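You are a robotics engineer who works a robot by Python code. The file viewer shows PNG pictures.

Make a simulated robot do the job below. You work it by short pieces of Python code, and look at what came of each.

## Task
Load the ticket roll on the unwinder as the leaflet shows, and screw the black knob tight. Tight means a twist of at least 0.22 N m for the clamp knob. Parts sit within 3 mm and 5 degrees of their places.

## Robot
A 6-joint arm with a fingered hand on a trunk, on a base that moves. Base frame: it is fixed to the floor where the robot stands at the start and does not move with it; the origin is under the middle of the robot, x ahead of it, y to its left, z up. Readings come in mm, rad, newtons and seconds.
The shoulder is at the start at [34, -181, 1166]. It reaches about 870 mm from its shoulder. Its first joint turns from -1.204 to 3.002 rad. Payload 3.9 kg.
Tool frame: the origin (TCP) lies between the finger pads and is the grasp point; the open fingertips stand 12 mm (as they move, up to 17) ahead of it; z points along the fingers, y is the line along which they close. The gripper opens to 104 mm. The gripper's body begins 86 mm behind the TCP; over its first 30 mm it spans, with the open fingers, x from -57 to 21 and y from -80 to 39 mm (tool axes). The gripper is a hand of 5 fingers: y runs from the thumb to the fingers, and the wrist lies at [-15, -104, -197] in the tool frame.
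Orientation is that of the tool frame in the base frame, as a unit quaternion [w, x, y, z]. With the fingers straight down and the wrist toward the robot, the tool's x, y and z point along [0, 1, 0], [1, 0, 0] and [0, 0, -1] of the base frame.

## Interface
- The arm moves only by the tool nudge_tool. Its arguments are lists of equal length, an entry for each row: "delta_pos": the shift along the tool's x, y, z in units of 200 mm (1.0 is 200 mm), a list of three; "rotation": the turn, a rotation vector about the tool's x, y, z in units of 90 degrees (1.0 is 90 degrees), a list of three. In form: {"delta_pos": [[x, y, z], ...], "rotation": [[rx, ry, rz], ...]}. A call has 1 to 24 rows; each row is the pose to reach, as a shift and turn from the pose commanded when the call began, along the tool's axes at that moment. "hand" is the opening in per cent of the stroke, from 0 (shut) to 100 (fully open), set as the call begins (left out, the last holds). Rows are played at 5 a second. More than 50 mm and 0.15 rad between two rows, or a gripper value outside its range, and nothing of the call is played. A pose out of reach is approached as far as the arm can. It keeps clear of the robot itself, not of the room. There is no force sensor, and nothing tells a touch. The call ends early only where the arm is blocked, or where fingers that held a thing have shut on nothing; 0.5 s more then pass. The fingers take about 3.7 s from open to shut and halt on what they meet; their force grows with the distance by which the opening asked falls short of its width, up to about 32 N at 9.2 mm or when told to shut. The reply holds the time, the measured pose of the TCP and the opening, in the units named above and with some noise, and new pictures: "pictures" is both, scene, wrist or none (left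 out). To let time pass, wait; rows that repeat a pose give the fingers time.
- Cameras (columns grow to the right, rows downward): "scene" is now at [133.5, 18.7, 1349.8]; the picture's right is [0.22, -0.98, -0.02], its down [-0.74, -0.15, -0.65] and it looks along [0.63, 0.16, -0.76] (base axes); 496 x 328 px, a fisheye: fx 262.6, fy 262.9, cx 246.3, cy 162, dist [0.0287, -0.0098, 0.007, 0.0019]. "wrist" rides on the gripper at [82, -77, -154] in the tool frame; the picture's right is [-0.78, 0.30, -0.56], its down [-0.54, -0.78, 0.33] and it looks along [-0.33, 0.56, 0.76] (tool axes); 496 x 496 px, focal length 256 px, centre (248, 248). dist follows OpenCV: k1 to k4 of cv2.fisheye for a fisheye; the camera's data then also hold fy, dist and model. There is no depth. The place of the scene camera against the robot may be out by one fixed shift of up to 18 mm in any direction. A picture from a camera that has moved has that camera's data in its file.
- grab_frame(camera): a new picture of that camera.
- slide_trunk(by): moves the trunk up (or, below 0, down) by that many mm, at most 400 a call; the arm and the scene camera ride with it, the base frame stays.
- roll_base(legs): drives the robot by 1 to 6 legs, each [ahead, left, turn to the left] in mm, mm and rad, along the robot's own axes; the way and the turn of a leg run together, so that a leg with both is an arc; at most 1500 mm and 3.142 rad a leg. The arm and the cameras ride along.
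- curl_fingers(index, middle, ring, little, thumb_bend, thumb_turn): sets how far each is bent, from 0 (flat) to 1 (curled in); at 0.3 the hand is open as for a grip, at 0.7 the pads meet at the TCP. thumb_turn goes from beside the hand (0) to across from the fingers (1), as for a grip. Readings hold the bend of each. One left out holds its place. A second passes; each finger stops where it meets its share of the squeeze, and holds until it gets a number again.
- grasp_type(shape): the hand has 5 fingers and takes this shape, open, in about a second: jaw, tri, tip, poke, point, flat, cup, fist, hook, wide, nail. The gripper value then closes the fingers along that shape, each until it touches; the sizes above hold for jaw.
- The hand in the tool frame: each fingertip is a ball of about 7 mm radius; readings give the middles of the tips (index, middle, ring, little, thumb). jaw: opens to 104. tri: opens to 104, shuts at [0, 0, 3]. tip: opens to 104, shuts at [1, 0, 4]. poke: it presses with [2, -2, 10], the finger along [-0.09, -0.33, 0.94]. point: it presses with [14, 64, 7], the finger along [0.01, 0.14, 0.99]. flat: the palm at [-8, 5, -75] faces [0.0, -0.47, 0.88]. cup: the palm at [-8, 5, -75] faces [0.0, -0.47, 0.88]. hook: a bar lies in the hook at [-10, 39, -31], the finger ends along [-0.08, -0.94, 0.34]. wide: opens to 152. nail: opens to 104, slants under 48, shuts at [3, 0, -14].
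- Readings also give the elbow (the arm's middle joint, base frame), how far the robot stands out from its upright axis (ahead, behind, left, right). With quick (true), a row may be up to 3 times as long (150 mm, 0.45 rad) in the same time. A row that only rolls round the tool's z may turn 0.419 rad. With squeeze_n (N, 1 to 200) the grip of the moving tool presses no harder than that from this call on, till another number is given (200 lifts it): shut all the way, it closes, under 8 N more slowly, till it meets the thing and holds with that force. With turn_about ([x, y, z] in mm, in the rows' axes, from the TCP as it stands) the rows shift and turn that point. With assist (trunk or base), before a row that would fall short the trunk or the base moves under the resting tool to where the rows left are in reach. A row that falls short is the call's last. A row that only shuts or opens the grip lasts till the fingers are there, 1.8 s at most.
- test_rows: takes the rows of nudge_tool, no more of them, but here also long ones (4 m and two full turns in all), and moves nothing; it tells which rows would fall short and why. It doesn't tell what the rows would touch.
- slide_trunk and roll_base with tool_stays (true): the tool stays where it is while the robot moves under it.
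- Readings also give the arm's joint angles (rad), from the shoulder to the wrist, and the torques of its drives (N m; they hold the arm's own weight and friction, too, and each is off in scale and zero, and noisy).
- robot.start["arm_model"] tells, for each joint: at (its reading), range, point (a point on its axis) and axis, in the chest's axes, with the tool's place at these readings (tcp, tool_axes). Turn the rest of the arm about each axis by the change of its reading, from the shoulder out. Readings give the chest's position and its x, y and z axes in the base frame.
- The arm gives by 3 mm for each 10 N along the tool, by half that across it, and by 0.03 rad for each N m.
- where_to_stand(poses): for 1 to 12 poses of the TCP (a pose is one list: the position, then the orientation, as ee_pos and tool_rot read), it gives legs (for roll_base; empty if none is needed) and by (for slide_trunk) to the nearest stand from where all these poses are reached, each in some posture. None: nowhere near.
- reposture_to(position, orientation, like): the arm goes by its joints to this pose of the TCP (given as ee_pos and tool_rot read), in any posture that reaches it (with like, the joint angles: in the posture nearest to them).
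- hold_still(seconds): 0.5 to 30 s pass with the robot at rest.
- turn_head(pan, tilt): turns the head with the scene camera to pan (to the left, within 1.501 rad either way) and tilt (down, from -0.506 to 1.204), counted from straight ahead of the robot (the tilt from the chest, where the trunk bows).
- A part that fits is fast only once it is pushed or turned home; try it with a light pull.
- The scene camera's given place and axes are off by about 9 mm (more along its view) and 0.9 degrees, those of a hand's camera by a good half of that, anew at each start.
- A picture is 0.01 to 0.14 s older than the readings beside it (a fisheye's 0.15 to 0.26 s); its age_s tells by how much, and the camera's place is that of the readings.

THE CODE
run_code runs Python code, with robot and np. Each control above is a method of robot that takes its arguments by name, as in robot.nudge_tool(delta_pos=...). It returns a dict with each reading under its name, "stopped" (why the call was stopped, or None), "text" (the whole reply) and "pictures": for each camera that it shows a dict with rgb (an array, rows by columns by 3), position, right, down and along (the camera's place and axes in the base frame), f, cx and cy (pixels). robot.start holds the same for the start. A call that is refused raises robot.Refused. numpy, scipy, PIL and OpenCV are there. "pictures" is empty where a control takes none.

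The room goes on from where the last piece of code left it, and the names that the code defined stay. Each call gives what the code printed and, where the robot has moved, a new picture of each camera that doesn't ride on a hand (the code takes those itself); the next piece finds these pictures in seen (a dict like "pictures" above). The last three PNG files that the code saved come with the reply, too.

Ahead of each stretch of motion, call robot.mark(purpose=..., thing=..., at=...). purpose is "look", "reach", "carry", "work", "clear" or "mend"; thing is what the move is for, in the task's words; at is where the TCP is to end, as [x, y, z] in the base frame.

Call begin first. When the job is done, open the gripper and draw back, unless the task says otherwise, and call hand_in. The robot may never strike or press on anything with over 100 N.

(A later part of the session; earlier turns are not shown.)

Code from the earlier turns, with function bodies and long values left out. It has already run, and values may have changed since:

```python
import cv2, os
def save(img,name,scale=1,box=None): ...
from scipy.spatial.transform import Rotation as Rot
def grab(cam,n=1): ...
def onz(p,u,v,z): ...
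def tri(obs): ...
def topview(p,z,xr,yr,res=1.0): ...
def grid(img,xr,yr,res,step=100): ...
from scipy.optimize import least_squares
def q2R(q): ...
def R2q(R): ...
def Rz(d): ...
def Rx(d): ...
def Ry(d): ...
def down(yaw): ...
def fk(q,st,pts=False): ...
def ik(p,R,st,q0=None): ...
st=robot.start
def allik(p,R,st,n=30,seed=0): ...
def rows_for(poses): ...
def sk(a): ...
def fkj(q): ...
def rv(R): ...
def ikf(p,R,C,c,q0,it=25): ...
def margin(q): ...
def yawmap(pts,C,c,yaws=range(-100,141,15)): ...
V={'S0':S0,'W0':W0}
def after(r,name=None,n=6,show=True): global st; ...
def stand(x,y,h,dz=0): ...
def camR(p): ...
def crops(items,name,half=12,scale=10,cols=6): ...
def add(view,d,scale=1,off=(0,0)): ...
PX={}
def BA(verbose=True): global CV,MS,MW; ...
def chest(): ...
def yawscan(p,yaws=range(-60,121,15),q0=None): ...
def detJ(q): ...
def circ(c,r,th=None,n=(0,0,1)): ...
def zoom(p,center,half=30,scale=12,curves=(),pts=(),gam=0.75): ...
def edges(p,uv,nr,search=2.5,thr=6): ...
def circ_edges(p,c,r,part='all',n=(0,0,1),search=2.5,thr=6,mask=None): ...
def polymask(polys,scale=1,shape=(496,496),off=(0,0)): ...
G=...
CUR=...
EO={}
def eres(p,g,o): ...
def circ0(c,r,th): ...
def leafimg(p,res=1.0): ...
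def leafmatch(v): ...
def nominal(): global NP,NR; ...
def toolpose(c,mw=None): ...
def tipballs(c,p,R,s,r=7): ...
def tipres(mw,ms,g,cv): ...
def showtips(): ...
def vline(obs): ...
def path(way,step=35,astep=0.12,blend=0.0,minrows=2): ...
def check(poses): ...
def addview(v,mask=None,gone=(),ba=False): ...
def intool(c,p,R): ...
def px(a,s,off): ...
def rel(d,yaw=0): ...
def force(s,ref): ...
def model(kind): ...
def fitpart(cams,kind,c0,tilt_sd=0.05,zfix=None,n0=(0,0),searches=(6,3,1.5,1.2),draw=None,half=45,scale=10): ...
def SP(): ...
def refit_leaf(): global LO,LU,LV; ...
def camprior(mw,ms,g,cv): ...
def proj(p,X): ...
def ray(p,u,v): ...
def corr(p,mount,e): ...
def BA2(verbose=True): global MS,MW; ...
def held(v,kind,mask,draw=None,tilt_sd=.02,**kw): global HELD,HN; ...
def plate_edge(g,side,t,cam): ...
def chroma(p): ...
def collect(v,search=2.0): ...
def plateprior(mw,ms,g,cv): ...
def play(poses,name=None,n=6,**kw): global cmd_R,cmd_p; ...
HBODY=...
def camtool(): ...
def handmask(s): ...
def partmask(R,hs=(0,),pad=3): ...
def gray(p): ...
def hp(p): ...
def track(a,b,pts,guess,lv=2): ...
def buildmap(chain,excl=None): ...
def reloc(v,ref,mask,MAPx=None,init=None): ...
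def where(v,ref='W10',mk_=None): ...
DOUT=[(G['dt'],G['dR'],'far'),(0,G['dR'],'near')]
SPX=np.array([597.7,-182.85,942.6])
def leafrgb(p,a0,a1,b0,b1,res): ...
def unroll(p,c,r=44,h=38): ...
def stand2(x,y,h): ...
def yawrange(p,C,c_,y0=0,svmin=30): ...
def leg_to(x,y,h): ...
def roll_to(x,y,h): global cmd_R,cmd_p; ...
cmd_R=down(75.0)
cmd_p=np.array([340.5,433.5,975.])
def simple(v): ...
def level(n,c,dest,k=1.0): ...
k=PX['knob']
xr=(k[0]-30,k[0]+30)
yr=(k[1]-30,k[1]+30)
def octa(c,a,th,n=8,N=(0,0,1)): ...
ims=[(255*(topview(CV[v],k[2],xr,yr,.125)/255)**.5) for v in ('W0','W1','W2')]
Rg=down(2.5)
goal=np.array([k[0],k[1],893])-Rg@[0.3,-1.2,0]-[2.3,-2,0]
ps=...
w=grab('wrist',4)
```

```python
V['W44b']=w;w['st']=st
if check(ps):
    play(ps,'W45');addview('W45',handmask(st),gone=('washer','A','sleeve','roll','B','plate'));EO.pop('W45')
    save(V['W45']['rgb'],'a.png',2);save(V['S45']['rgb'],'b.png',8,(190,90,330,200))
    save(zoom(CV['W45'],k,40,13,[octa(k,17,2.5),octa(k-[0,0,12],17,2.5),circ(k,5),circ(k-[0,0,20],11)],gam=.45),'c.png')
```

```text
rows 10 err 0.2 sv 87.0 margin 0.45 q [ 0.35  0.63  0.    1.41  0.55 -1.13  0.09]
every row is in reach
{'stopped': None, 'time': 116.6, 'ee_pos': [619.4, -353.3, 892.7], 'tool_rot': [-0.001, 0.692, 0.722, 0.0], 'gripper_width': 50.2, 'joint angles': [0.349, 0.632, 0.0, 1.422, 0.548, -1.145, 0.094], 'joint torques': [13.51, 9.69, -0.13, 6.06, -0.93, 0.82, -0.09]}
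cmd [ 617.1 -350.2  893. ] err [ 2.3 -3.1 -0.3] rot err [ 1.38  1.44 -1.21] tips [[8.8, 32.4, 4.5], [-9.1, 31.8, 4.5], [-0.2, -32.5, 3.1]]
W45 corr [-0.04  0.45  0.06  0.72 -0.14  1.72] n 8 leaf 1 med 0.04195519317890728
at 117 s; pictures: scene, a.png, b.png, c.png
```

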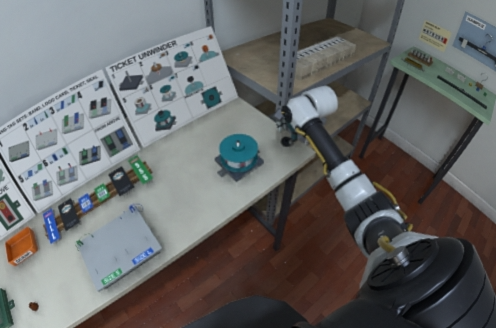

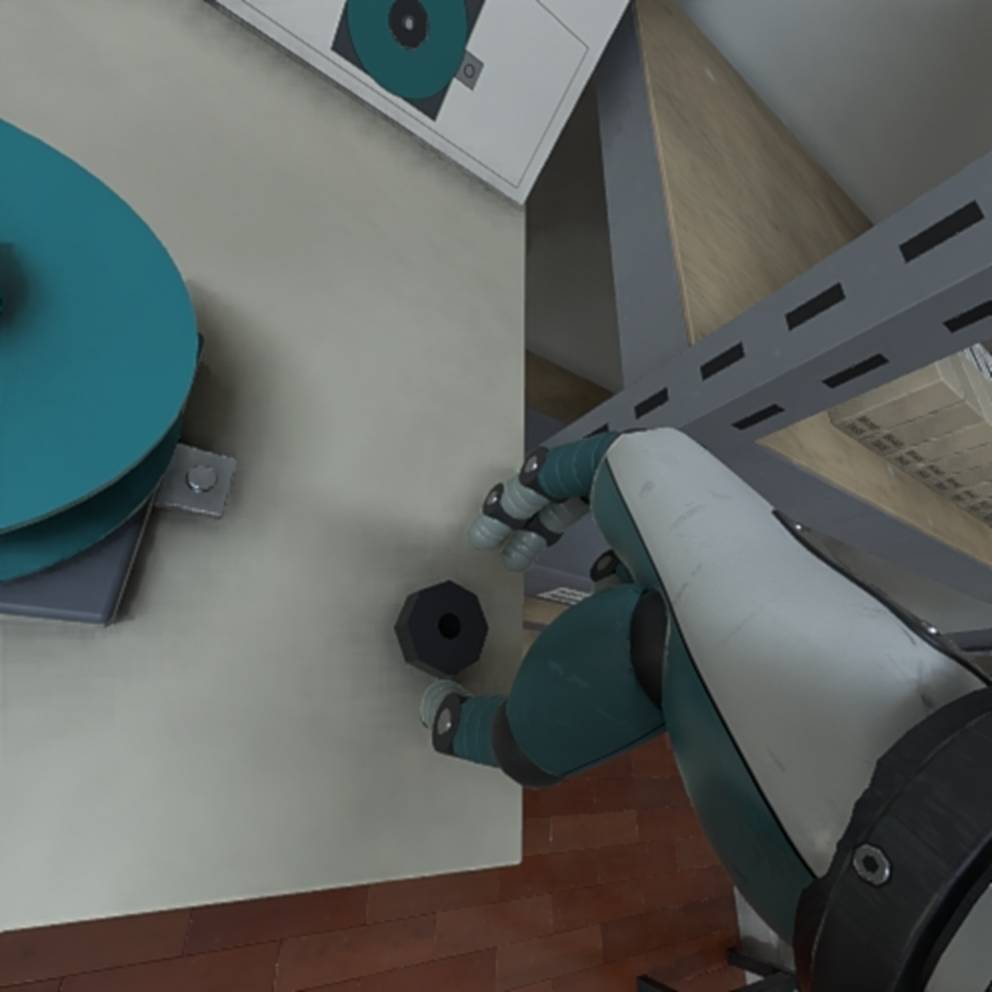

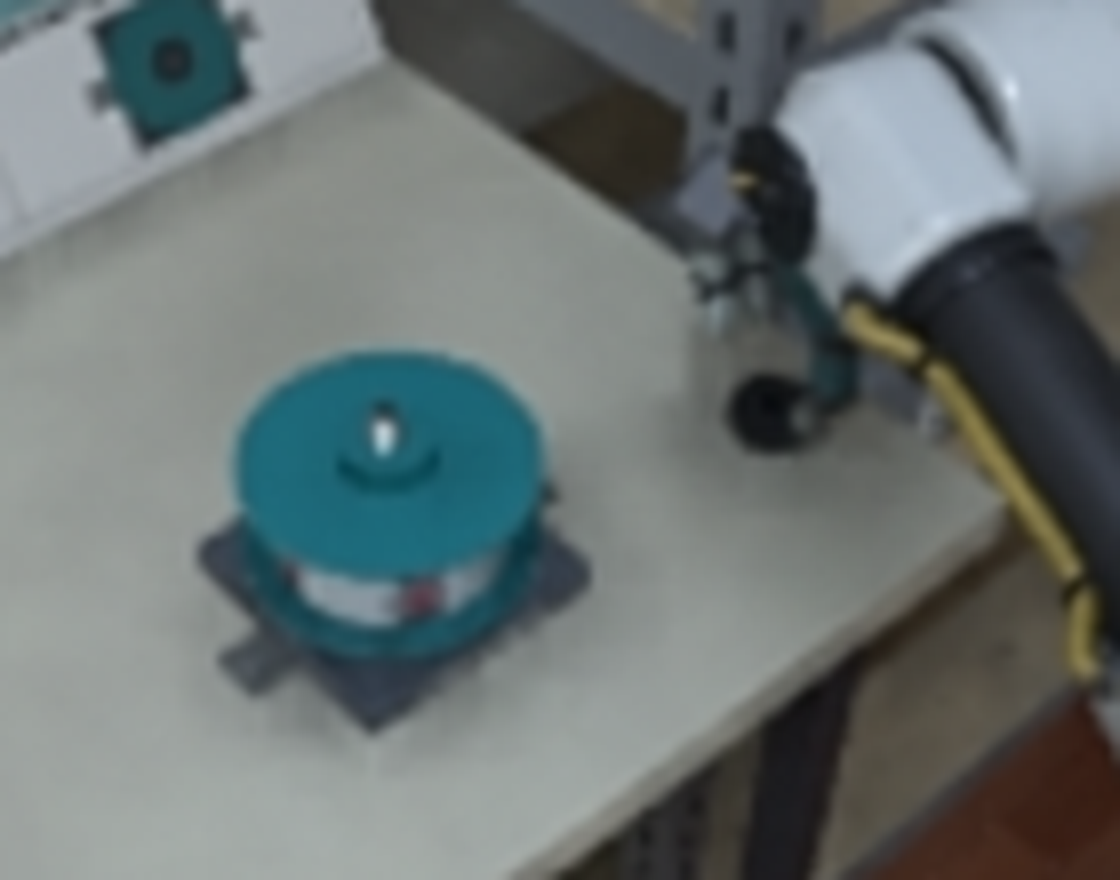

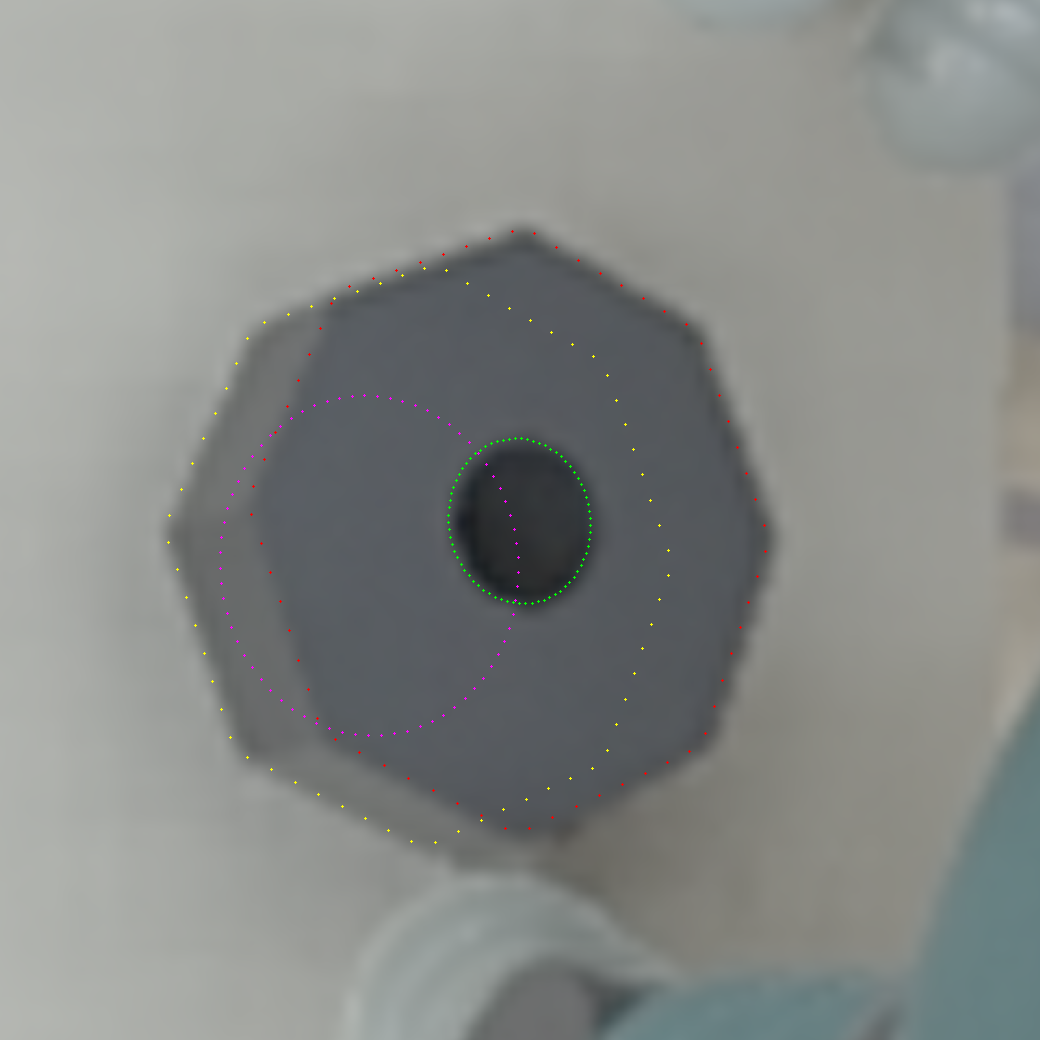

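```python
def fitknob(p,top0,th0,mask,n0=(0,0),tilt_sd=.04,zfix=None,xyfix=None,draw=None,searches=(4,2,1.2),a=17.05):
    x=np.r_[top0,n0,th0].astype(float)
    def nn(x): n=np.array([x[3],x[4],1]);return n/np.linalg.norm(n)
    def pts(x,dt=0):
        n=nn(x);A=octa(x[:3],a,x[5],7,n).reshape(8,7,3);A=A[:,1:6]+dt*(A[:,2:7]-A[:,1:6]);A=A.reshape(-1,3)
        return np.vstack([A,A-12*n,circ(x[:3],5.0,np.linspace(0,2*np.pi,16,endpoint=False)+dt*.1,n)])
    for s in searches:
        P=pts(x);uv=proj(p,P);t=proj(p,pts(x,.1))-uv;t/=np.linalg.norm(t,axis=1)[:,None];nr=t[:,::-1]*[1,-1]
        E,ok=edges(p,uv,nr,s,2.5);E2,ok2=edges(p,uv,nr,s,5)
        mid=P[:40].reshape(8,5,3).mean(1);w_=p['position']-mid;f_=np.repeat(np.sum((mid-x[:3])*w_,1)/a/np.linalg.norm(w_,axis=1),5)
        ok[:40]&=(f_<0)|(f_>.2);ok[40:80]&=(f_>.2)&ok2[40:80]
        ok&=~mask[E[:,1].round().astype(int).clip(0,495),E[:,0].round().astype(int).clip(0,495)]
        def f(x): return np.r_[np.sum((proj(p,pts(x))-E)*nr,1)[ok]/.25,np.tile(x[3:5]/tilt_sd/5,25),np.full(100,(x[2]-zfix)/.5) if zfix else [],np.tile((x[:2]-xyfix)/1.5,100) if xyfix is not None else []]
        r_=least_squares(f,x,loss='soft_l1' if s>2 else 'cauchy',f_scale=1.2,x_scale=[1,1,1,.02,.02,2]);x=r_.x
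    sd=np.sqrt(np.diag(np.linalg.pinv(r_.jac.T@r_.jac)));n=nn(x)
    print('knob top',x[:3],'tilt',np.degrees(x[3:5]),'yaw',x[5].round(1),'sd',sd[:3],np.degrees(sd[3:5]),sd[5].round(1),'n',ok.sum(),'med',(np.median(np.abs(r_.fun[:ok.sum()]))*.25).round(2))
    if draw: save(zoom(p,x[:3]-6*n,42,11,[octa(x[:3],a,x[5],8,n),octa(x[:3]-12*n,a,x[5],8,n),circ(x[:3],5,n=n)],E[ok],gam=.5),draw)
    return x[:3],n,x[5]
def knobmask(s):
    m=HBODY.astype(np.uint8);uv=proj(camtool(),np.array(s['fingertips']))
    for i,(b,w_) in {0:((270,236),17),1:((282,256),17),4:((255,372),32)}.items():
        cv2.line(m,tuple(int(round(x)) for x in uv[i]),b,1,w_)
    return m>0
top,n,th=fitknob(CV['W45'],k,2.5,knobmask(st),tilt_sd=.004)
p,R=toolpose(CV['W45']);kt=R.T@(top-p);print(kt)
d=kt-[0.5,-1.3,-2.0];ref=st
play(path([rel(d*[1,1,.4],th-2.5),rel(d,th-2.5)],step=12));print('F',force(st,ref))
play([(cmd_p,cmd_R)],'W46',n=10,hand=0,squeeze_n=16);p,R=simple('W46')
top,n,th=fitknob(CV['W46'],p+R@[.5,-1.3,-2],th,knobmask(st),draw='a.png');KT=R.T@(top-p);KN=R.T@n;print(KT,KN)
```

```text
knob top [ 616.8  -350.91  874.29] tilt [-0.16  0.04] yaw 2.9 sd [0.14 0.15 0.36] [0.21 0.21] 0.7 n 69 med 0.07
[ 2.12 -2.63 19.72]
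{'stopped': None, 'time': 117.5, 'ee_pos': [618.1, -351.3, 871.1], 'tool_rot': [-0.002, 0.689, 0.724, -0.001], 'gripper_width': 50.2, 'joint angles': [0.34, 0.607, 0.0, 1.381, 0.539, -1.098, 0.065], 'joint torques': [13.45, 10.08, -0.17, 6.58, -0.87, 0.74, 0.0]}
cmd [ 615.71 -348.64  871.28] err [ 2.39 -2.66 -0.18] rot err [ 1.31  4.28 -1.27] tips [[8.8, 32.4, 4.5], [-9.1, 31.8, 4.5], [-0.2, -32.5, 3.1]]
F [ 1.37 -0.67 -1.48]
{'stopped': None, 'time': 119.2, 'ee_pos': [617.9, -351.6, 872.8], 'tool_rot': [-0.001, 0.689, 0.724, 0.0], 'gripper_width': 30.4, 'joint angles': [0.34, 0.607, 0.0, 1.382, 0.539, -1.098, 0.065], 'joint torques': [12.74, 9.6, -0.23, 5.95, -0.75, 0.67, -0.03]}
cmd [ 615.71 -348.64  871.28] err [ 2.19 -2.96  1.52] rot err [ 1.38  1.45 -1.27] tips [[9.0, 19.5, 3.8], [-8.7, 20.8, 4.5], [-0.2, -25.1, 2.9]]
knob top [ 615.13 -349.81  872.86] tilt [ 0.53 -0.86] yaw 0.5 sd [0.19 0.19 0.43] [0.59 0.44] 0.9 n 53 med 0.07
[ 1.12 -3.23 -0.96] [-0.01  0.01 -1.  ]
at 119 s; pictures: scene, a.png
```

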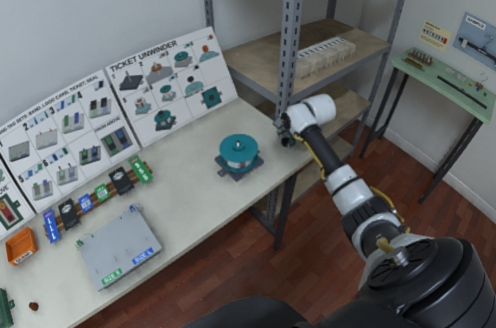

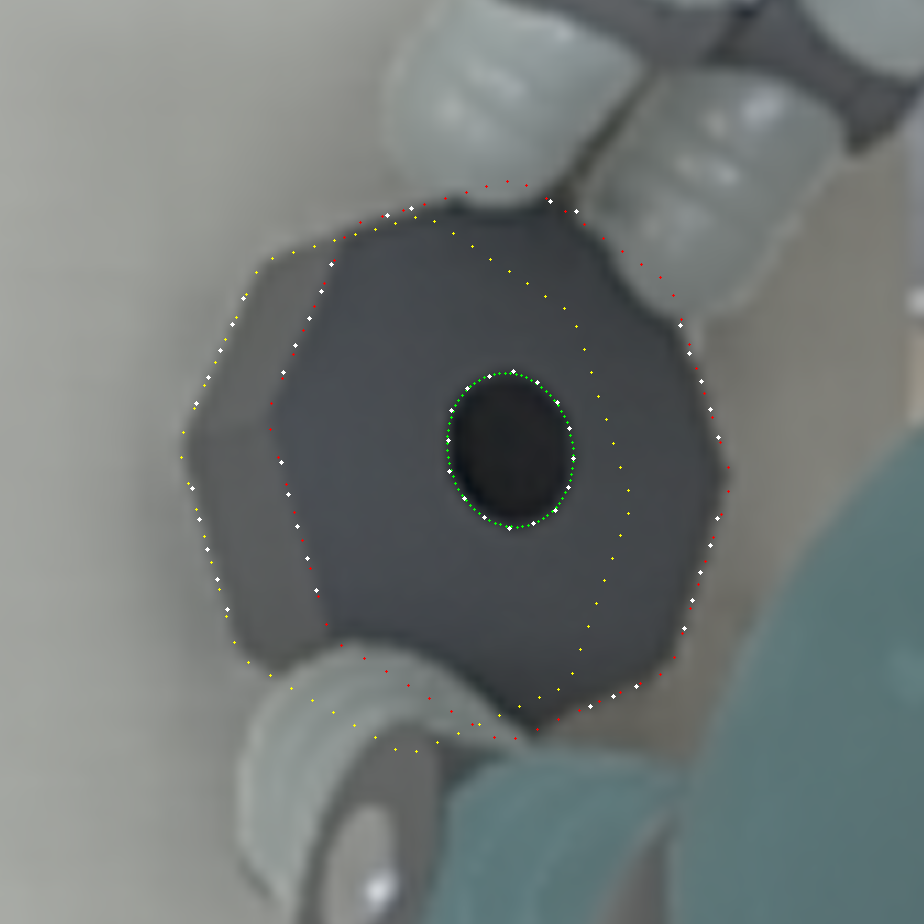

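```python
def kedges(p,top,a,th,hh,mask,s=1.5):
    def pts(top,a,th,hh,dt=0):
        A=octa(top,a,th,7).reshape(8,7,3);A=(A[:,1:6]+dt*(A[:,2:7]-A[:,1:6])).reshape(-1,3);return np.vstack([A,A-[0,0,hh]])
    P=pts(top,a,th,hh);uv=proj(p,P);t=proj(p,pts(top,a,th,hh,.1))-uv;t/=np.linalg.norm(t,axis=1)[:,None];nr=t[:,::-1]*[1,-1]
    E,ok=edges(p,uv,nr,s,12);mid=P[:40].reshape(8,5,3).mean(1);w_=p['position']-mid;f_=np.repeat(np.sum((mid-top)*w_,1),5)
    ok[:40]&=f_<0;ok[40:]&=f_>0
    ok&=~mask[E[:,1].round().astype(int).clip(0,495),E[:,0].round().astype(int).clip(0,495)]
    return pts,E,nr,ok
x=np.r_[k,17,2.5,12]
vs=['W0','W1','W2','W3','W4','W6']
for s_ in (2.5,1.2):
    O=[(CV[v],)+kedges(CV[v],x[:3],x[3],x[4],x[5],CV[v]['mask'],s_) for v in vs]
    f=lambda x: np.concatenate([np.sum((proj(p,pts(x[:3],*x[3:]))-E)*nr,1)[ok]/.25 for p,pts,E,nr,ok in O])
    r_=least_squares(f,x,loss='soft_l1');x=r_.x
print(x,x[2]-G['zt'],np.sqrt(np.diag(np.linalg.pinv(r_.jac.T@r_.jac))),[o[4].sum() for o in O],np.median(np.abs(r_.fun))*.25)
# localise W45/W46 on the stack, plate and leaflet
G['px0'],G['py0']=597.55,-182.85
CUR['t_top']=('T',lambda g:([g['px0'],g['py0'],g['zt']+66+g['dt']],g['dR']),'far')
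CUR['t_bot']=('T',lambda g:([g['px0'],g['py0'],g['zt']+66],g['dR']),'near')
for v in ['W45','W46']:
    addview(v,handmask(V[v]['st'])|polymask([[(0,400),(175,400),(150,495),(0,590)]],2)&False|handmask(V[v]['st']),gone=('washer','A','sleeve','roll','B'));print({k_:len(o[0]) for k_,o in EO[v].items()});EO.pop(v)
    p,R=toolpose(CV[v]);print(p)
for a_ in (17.05,17.2,17.35):
    fitknob(CV['W45'],k,2.5,knobmask(V['W45']['st']),tilt_sd=.004,a=a_)
    t_,n_,th_=fitknob(CV['W46'],p+R@KT,1,knobmask(st),a=a_);print(R.T@(t_-p))
```

```text
[ 618.78 -352.78  869.69   17.17    2.72   12.94] 18.744456139434874 [0.07 0.11 0.27 0.08 0.63 0.38] [np.int64(40), np.int64(40), np.int64(40), np.int64(14), np.int64(19), np.int64(10)] 0.14861176177798086
W45 corr [ -1.22   6.15   5.31 -30.75   3.2   -4.75] n 44 leaf 1 med 0.21204130890845335
{'t_top': 14, 't_bot': 7, 2: 3, 3: 12}
[ 617.31 -352.8   901.64]
W46 corr [ -0.11   3.43   4.16 -25.28   1.67  -1.01] n 41 leaf 1 med 0.16471310819784085
{'t_top': 13, 't_bot': 8, 3: 12}
[ 617.95 -351.47  878.02]
knob top [ 614.31 -351.2   882.36] tilt [-0.16  0.36] yaw 3.1 sd [0.14 0.18 0.38] [0.21 0.23] 0.7 n 69 med 0.09
knob top [ 614.66 -350.48  878.99] tilt [0.59 0.54] yaw 0.4 sd [0.19 0.2  0.42] [0.58 0.44] 0.9 n 53 med 0.07
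[ 1.13 -3.24 -0.99]
knob top [ 614.87 -351.88  880.9 ] tilt [-0.15  0.35] yaw 3.1 sd [0.14 0.18 0.38] [0.21 0.23] 0.7 n 69 med 0.09
knob top [ 615.17 -351.1   877.83] tilt [0.58 0.39] yaw 0.5 sd [0.19 0.21 0.43] [0.58 0.44] 0.9 n 53 med 0.08
[ 0.51 -2.75  0.19]
knob top [ 615.44 -352.57  879.44] tilt [-0.14  0.33] yaw 3.1 sd [0.14 0.18 0.38] [0.21 0.23] 0.7 n 69 med 0.09
knob top [ 615.69 -351.72  876.65] tilt [0.57 0.24] yaw 0.6 sd [0.19 0.21 0.43] [0.58 0.44] 0.8 n 53 med 0.08
[-0.11 -2.26  1.38]
at 119 s; pictures: none, as the robot has not moved
```

```python
AK=17.17
p,R=simple('W46');top,n,th=fitknob(CV['W46'],p+R@KT,1,knobmask(st),a=AK);KT=R.T@(top-p);KN=R.T@n
def yawof(R): return np.degrees(np.arctan2(R[1,1],R[0,1]))
KTH=th-yawof(R);print(KT,KN,KTH)
print(yawrange(np.r_[SPX[:2],962],*chest(),-15))
Y0=85;Rg=down(Y0);goal=SPX+[0,0,20+9]-Rg@KT-[2,-1.5,1]
robot.mark(purpose='carry',thing='black knob',at=(goal-[0,0,10]).tolist())
ps=path([(cmd_p+[0,0,25],cmd_R),(np.array([610,-315,965]),down(25)),(np.array([602,-240,goal[2]+8]),down(62)),(goal,Rg)],step=26,astep=.12,blend=.7)
if check(ps):
    play(ps,'W47',n=10);p,R=simple('W47')
    save(V['W47']['rgb'],'a.png',2);save(V['S47']['rgb'],'b.png',8,(190,90,330,200))
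```

```text
knob top [ 615.54 -350.28  871.92] tilt [ 0.52 -0.97] yaw 0.5 sd [0.19 0.19 0.43] [0.58 0.44] 0.8 n 53 med 0.08
[ 0.63 -2.84 -0.02] [-0.02  0.01 -1.  ] -2.3283803384481745
([-85, 90], 67)
rows 14 err 0.0 sv 73.0 margin 0.16 q [ 0.74  0.43  0.    1.3   1.02 -1.85 -1.14]
every row is in reach
{'stopped': None, 'time': 122.4, 'ee_pos': [598.9, -182.0, 971.4], 'tool_rot': [0.0, 0.044, 0.999, 0.001], 'gripper_width': 29.0, 'joint angles': [0.75, 0.433, 0.0, 1.295, 1.023, -1.848, -1.138], 'joint torques': [17.84, 5.29, -0.24, 6.24, 0.01, 0.27, -0.04]}
cmd [ 596.57 -178.58  970.58] err [ 2.33 -3.42  0.82] rot err [ 2.   -0.09 -0.76] tips [[9.0, 19.5, 3.8], [-8.7, 20.8, 4.5], [-0.2, -25.1, 2.9]]
at 122 s; pictures: scene, a.png, b.png
```

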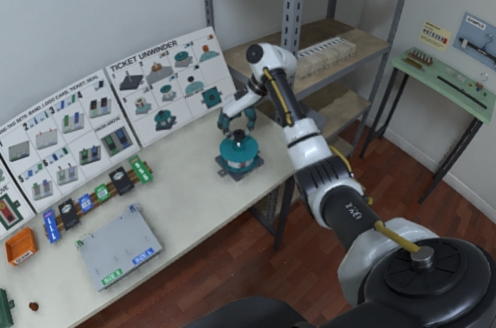

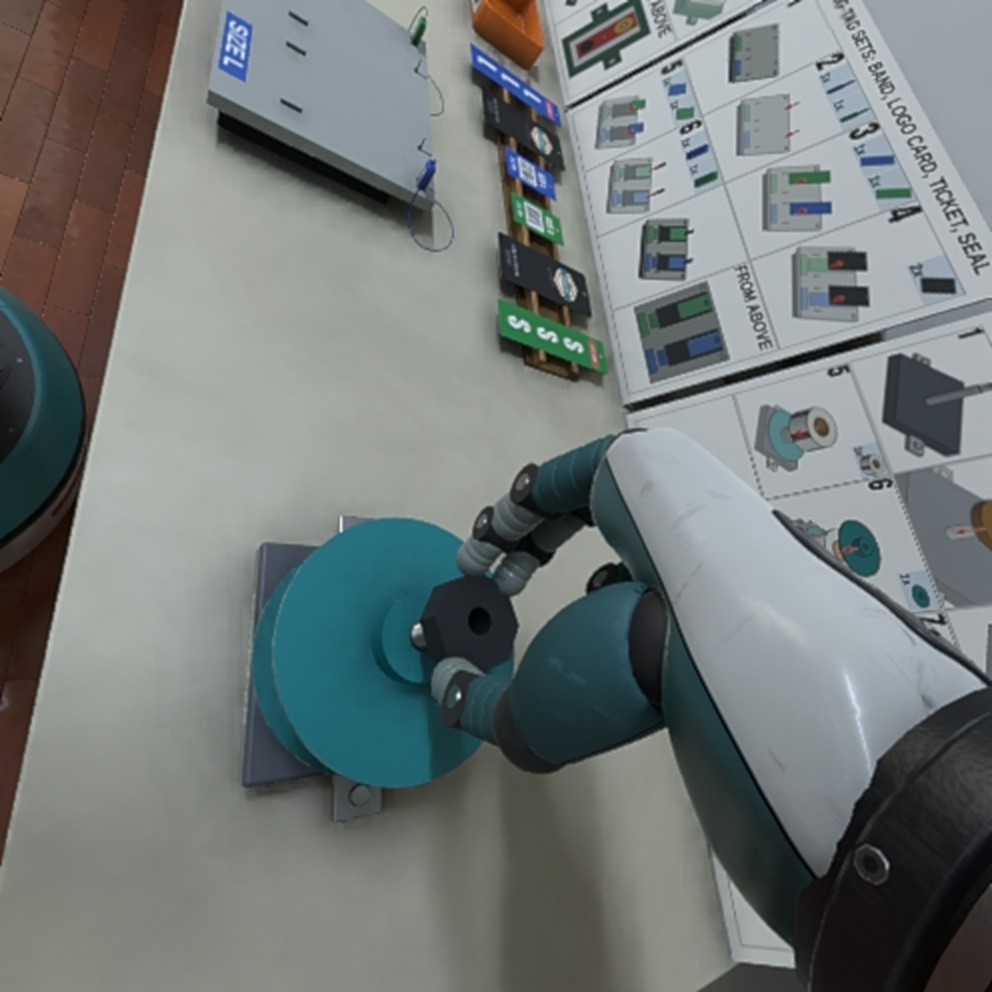

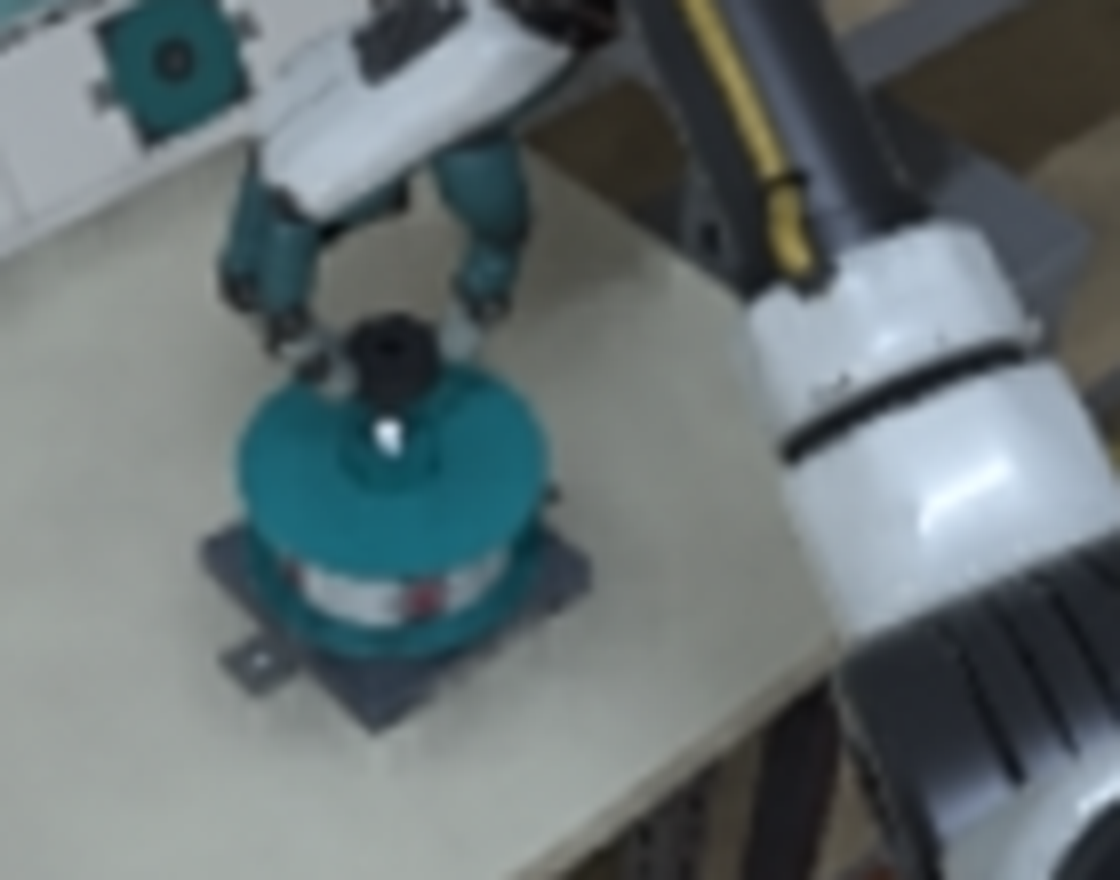

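```python
DTOP=[(G['dt'],G['dR'],'far'),(G['dt'],G['dR']-.1,'near'),(G['dH'],G['hr'],'near')]
def kmask(p,top):
    m=np.zeros((496,496),np.uint8);uv=np.vstack([proj(p,circ(top-[0,0,h],20.5)) for h in (0,13)])
    cv2.fillConvexPoly(m,cv2.convexHull(uv.round().astype(np.int32)),1);return m>0
def both(v,draw=True,model_=DOUT):
    global KT,KN,KTH
    p,R=simple(v);n0=R@KN
    top,n,th=fitknob(CV[v],p+R@KT,KTH+yawof(R),knobmask(V[v]['st']),n0=n0[:2],a=AK,draw='a.png' if draw else None);KT=R.T@(top-p);KN=R.T@n;KTH=th-yawof(R)
    cw=dict(CV[v]);cw['mask']=handmask(V[v]['st'])|kmask(cw,top)
    c,nd=fitpart(cw,model_,np.r_[SPX[:2],917],tilt_sd=.005,draw='b.png' if draw else None,half=85,scale=6)
    print('KT',KT,'KTH',round(KTH,1),'knob bottom - disc',top-20*n-c,'top - disc',top-c);return top,n,th,c
top,n,th,c=both('W47',model_=DTOP);top,n,th,c=both('W47',model_=DOUT+[DTOP[2]])
addview('W47',handmask(st)|kmask(CV['W47'],top),gone=('washer','A','sleeve','roll','B'));EO.pop('W47')
p,R=toolpose(CV['W47']);print('by scene localisation',p+R@(KT-20*KN)-SPX)
```

```text
knob top [ 598.63 -183.53  970.55] tilt [0.9  0.49] yaw 82.8 sd [0.24 0.18 0.47] [0.46 0.7 ] 0.9 n 50 med 0.08
fit [ 595.64 -185.44  916.76] tilt deg [0.35 0.17] sd [0.17 0.08 0.28] [0.25 0.18] n 54 med 0.2
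KT [ 0.17 -2.56  0.8 ] KTH -2.2 knob bottom - disc [ 2.67  1.74 33.79] top - disc [ 2.99  1.91 53.79]
knob top [ 598.63 -183.53  970.55] tilt [0.9  0.49] yaw 82.8 sd [0.24 0.18 0.47] [0.46 0.7 ] 0.9 n 50 med 0.08
fit [ 595.83 -185.35  916.5 ] tilt deg [0.27 0.14] sd [0.11 0.07 0.22] [0.22 0.16] n 54 med 0.13
KT [ 0.17 -2.56  0.8 ] KTH -2.2 knob bottom - disc [ 2.48  1.65 34.05] top - disc [ 2.79  1.82 54.04]
W47 corr [ 2.83  0.28  0.24 -0.03 -2.02 25.64] n 48 leaf 0 med 0.1983970561457635
by scene localisation [2.22 1.71 8.37]
at 122 s; pictures: a.png, b.png
```

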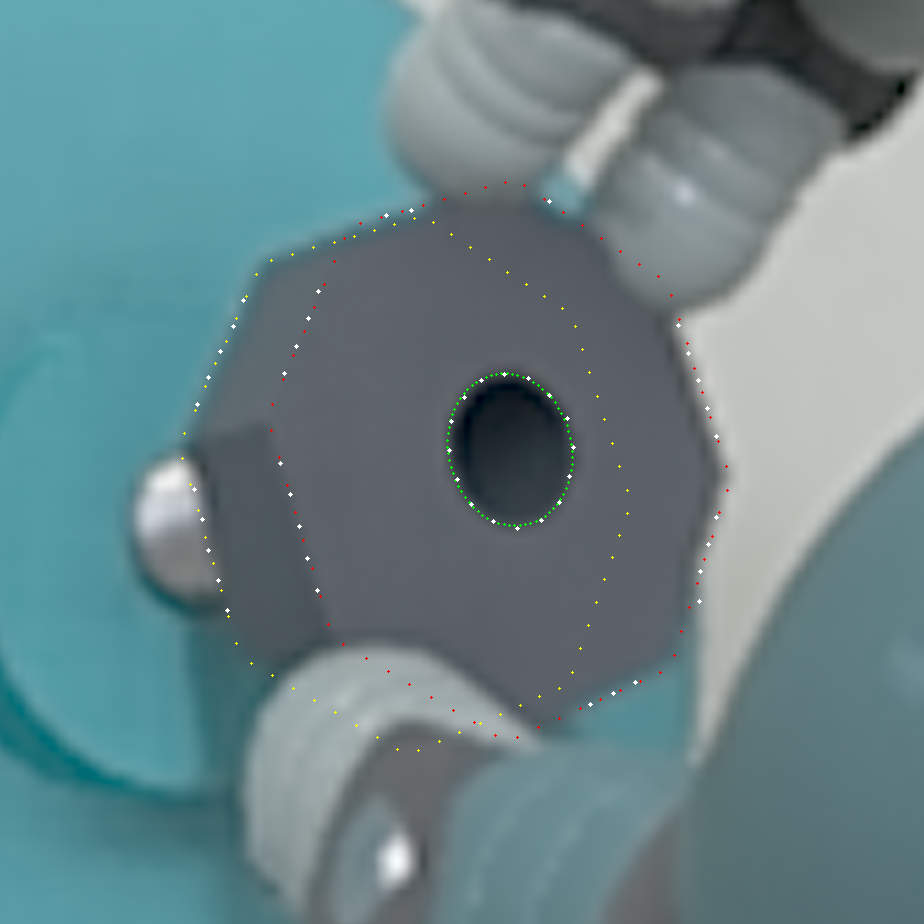

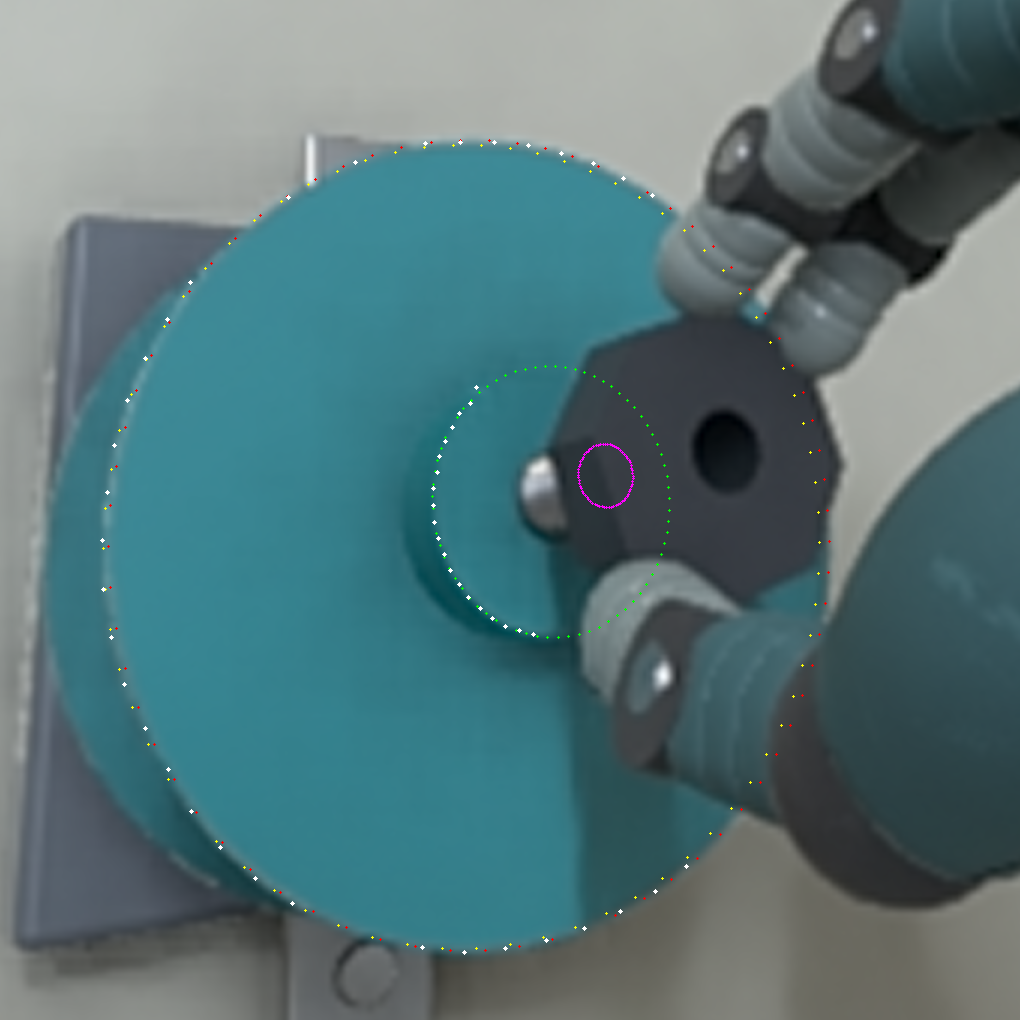

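```python
p,R=simple('W47')
AXD=[(down(-14.2),np.array([595.93,-182.4,0])+q2R([0.017,0.788,0.615,-0.012])@[2.18,-1.72,14.93]),(cmd_R,cmd_p+c-p)]
print([a[1] for a in AXD])
d=c+[0,0,25.6+2.2]-(top-20*n)+[.15,.15,0];print(d)
D=Rot.from_rotvec(.6*np.cross(n,[0,0,1])).as_matrix();kb=KT+[0,0,20]
play(path([(cmd_p+d+cmd_R@kb-D@cmd_R@kb,D@cmd_R)],step=5),'W48',n=10)
DM=DOUT+[DTOP[2]]
top,n,th,c=both('W48',model_=DM);save(V['S48']['rgb'],'c.png',14,(205,110,275,170))
```

```text
[array([ 594.82, -180.49,  -15.02]), array([ 593.39, -182.94,  915.72])]
[-2.33 -1.5  -6.25]
{'stopped': None, 'time': 123.4, 'ee_pos': [596.7, -183.3, 965.3], 'tool_rot': [0.004, 0.044, 0.999, 0.001], 'gripper_width': 29.0, 'joint angles': [0.726, 0.44, 0.0, 1.311, 1.026, -1.834, -1.141], 'joint torques': [17.48, 5.88, -0.24, 6.41, 0.1, 0.41, 0.01]}
cmd [ 594.05 -180.19  964.35] err [ 2.65 -3.11  0.95] rot err [-3.44  1.33 -0.78] tips [[9.0, 19.5, 3.8], [-8.7, 20.8, 4.5], [-0.2, -25.1, 2.9]]
knob top [ 595.91 -185.86  965.11] tilt [0.92 0.34] yaw 83.1 sd [0.27 0.2  0.52] [0.55 0.74] 1.0 n 45 med 0.09
fit [ 595.79 -185.34  916.55] tilt deg [0.25 0.06] sd [0.11 0.08 0.24] [0.25 0.18] n 49 med 0.18
KT [ 0.38 -2.78  0.28] KTH -1.8 knob bottom - disc [-0.2  -0.63 28.57] top - disc [ 0.12 -0.52 48.57]
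at 123 s; pictures: scene, a.png, b.png, c.png
```

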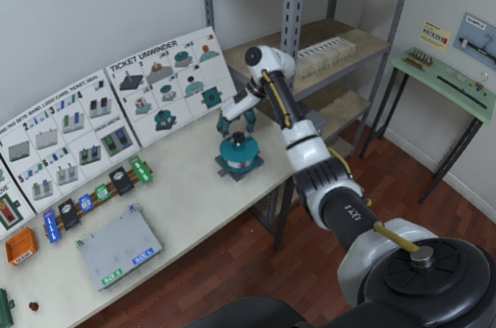

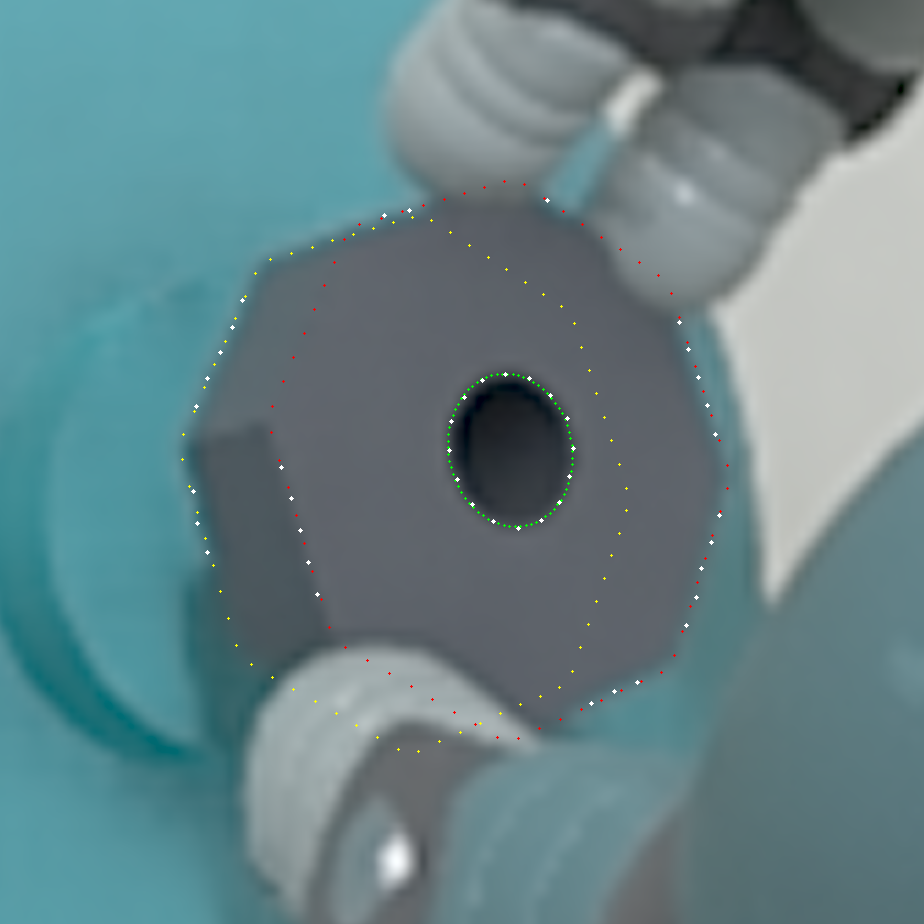

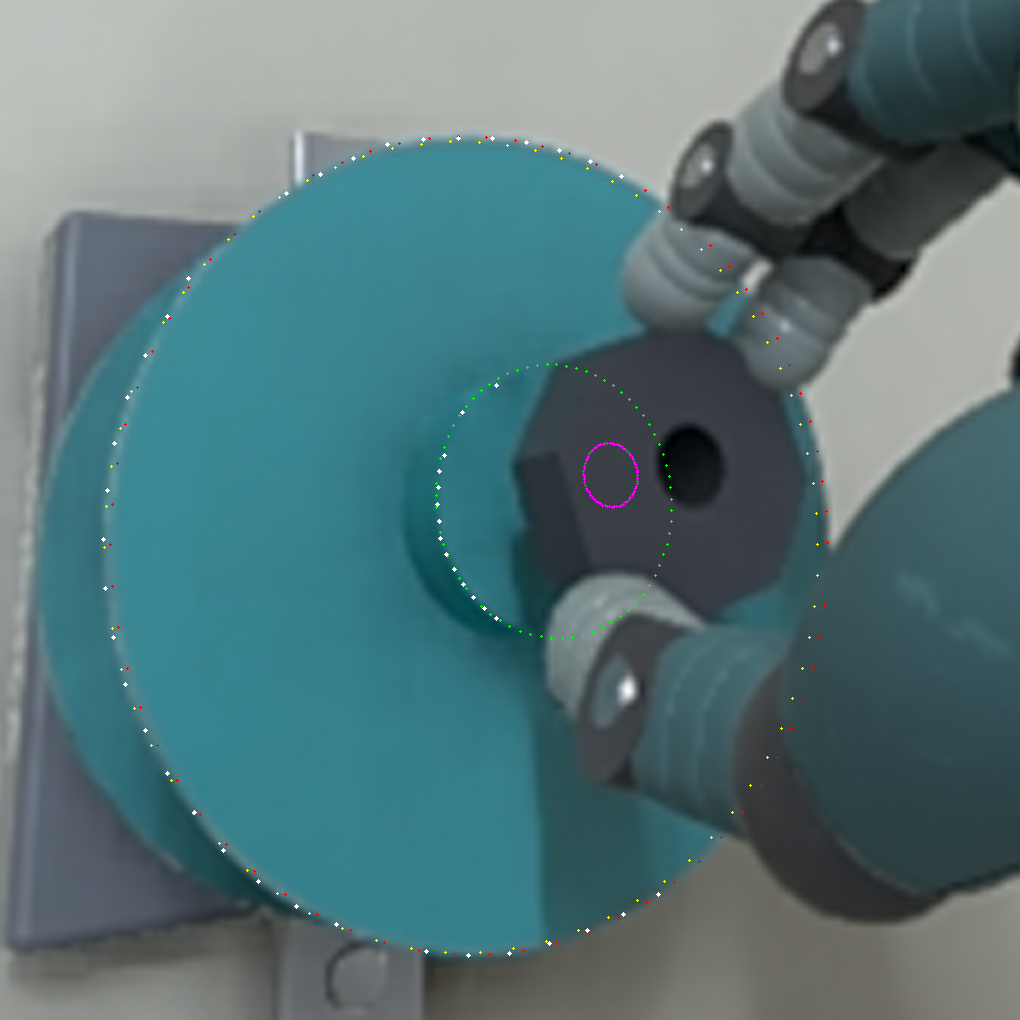

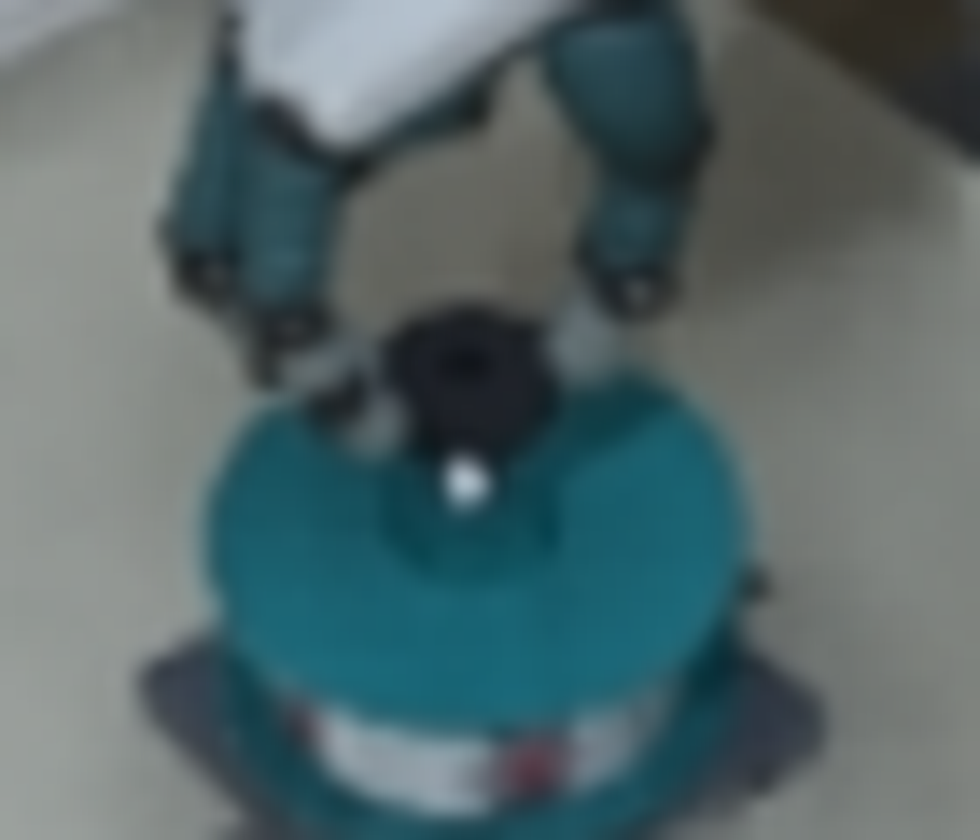

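```python
ref=st;REF85=st
for i in range(4):
    play(path([(cmd_p+([.2,.5,-5.5] if i==0 else [0,0,-2.2]),cmd_R)],step=3),f'W49_{i}',n=8);F=force(st,ref);print('F',F)
    top,n,th,c=both(f'W49_{i}',model_=DM)
    if F[2]>2.2 or n[2]<np.cos(np.radians(4)): break
```

```text
{'stopped': None, 'time': 124.1, 'ee_pos': [596.2, -183.2, 960.0], 'tool_rot': [0.004, 0.044, 0.999, 0.001], 'gripper_width': 29.0, 'joint angles': [0.723, 0.436, 0.0, 1.302, 1.021, -1.827, -1.15], 'joint torques': [17.4, 5.29, -0.26, 6.36, 0.01, 0.42, -0.04]}
cmd [ 594.25 -179.69  958.85] err [ 1.95 -3.51  1.15] rot err [-3.44  1.33 -0.78] tips [[9.0, 19.5, 3.8], [-8.7, 20.8, 4.5], [-0.2, -25.1, 2.9]]
F [-0.33  0.2   0.46]
knob top [ 596.02 -185.6   960.07] tilt [0.97 0.15] yaw 82.7 sd [0.24 0.18 0.46] [0.5  0.64] 0.9 n 48 med 0.06
fit [ 596.45 -185.58  916.93] tilt deg [ 0.04 -0.  ] sd [0.1  0.09 0.24] [0.2  0.18] n 48 med 0.15
KT [ 0.4  -2.71  0.4 ] KTH -2.2 knob bottom - disc [-0.76 -0.06 23.15] top - disc [-0.43 -0.01 43.14]
{'stopped': None, 'time': 124.8, 'ee_pos': [596.5, -182.6, 958.9], 'tool_rot': [0.004, 0.044, 0.999, 0.001], 'gripper_width': 28.9, 'joint angles': [0.724, 0.435, 0.0, 1.293, 1.019, -1.824, -1.157], 'joint torques': [17.78, 5.79, -0.27, 5.62, -0.27, 0.69, -0.18]}
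cmd [ 594.25 -179.69  956.65] err [ 2.25 -2.91  2.25] rot err [-3.44  1.33 -0.78] tips [[9.0, 19.5, 3.8], [-9.2, 19.4, 4.0], [-0.2, -25.1, 2.9]]
F [-2.28  0.96  1.69]
knob top [ 594.85 -184.96  957.91] tilt [-0.   -0.71] yaw 83.0 sd [0.23 0.17 0.45] [0.47 0.63] 0.9 n 50 med 0.08
fit [ 595.78 -184.98  916.06] tilt deg [0.13 0.02] sd [0.11 0.09 0.24] [0.18 0.18] n 48 med 0.16
KT [ 0.95 -2.78  0.14] KTH -1.9 knob bottom - disc [-0.93  0.26 21.85] top - disc [-0.93  0.01 41.85]
{'stopped': None, 'time': 125.4, 'ee_pos': [596.3, -182.3, 958.4], 'tool_rot': [0.004, 0.044, 0.999, 0.001], 'gripper_width': 29.1, 'joint angles': [0.724, 0.433, 0.0, 1.293, 1.016, -1.822, -1.159], 'joint torques': [15.53, 4.28, -0.3, 4.91, -0.28, 0.93, -0.2]}
cmd [ 594.25 -179.69  954.45] err [ 2.05 -2.61  3.95] rot err [-3.44  1.33 -0.78] tips [[8.8, 18.0, 4.1], [-9.9, 19.5, 3.0], [-0.2, -25.1, 2.9]]
F [-3.54 -0.47  6.34]
knob top [ 593.94 -185.03  959.13] tilt [-0.49 -0.27] yaw 83.0 sd [0.23 0.16 0.43] [0.48 0.64] 0.9 n 46 med 0.05
fit [ 594.95 -185.1   917.16] tilt deg [0.12 0.03] sd [0.12 0.07 0.23] [0.19 0.18] n 49 med 0.18
KT [ 0.89 -2.99 -0.46] KTH -2.0 knob bottom - disc [-0.84  0.16 21.98] top - disc [-1.01  0.06 41.98]
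at 125 s; pictures: scene, a.png, b.png
```

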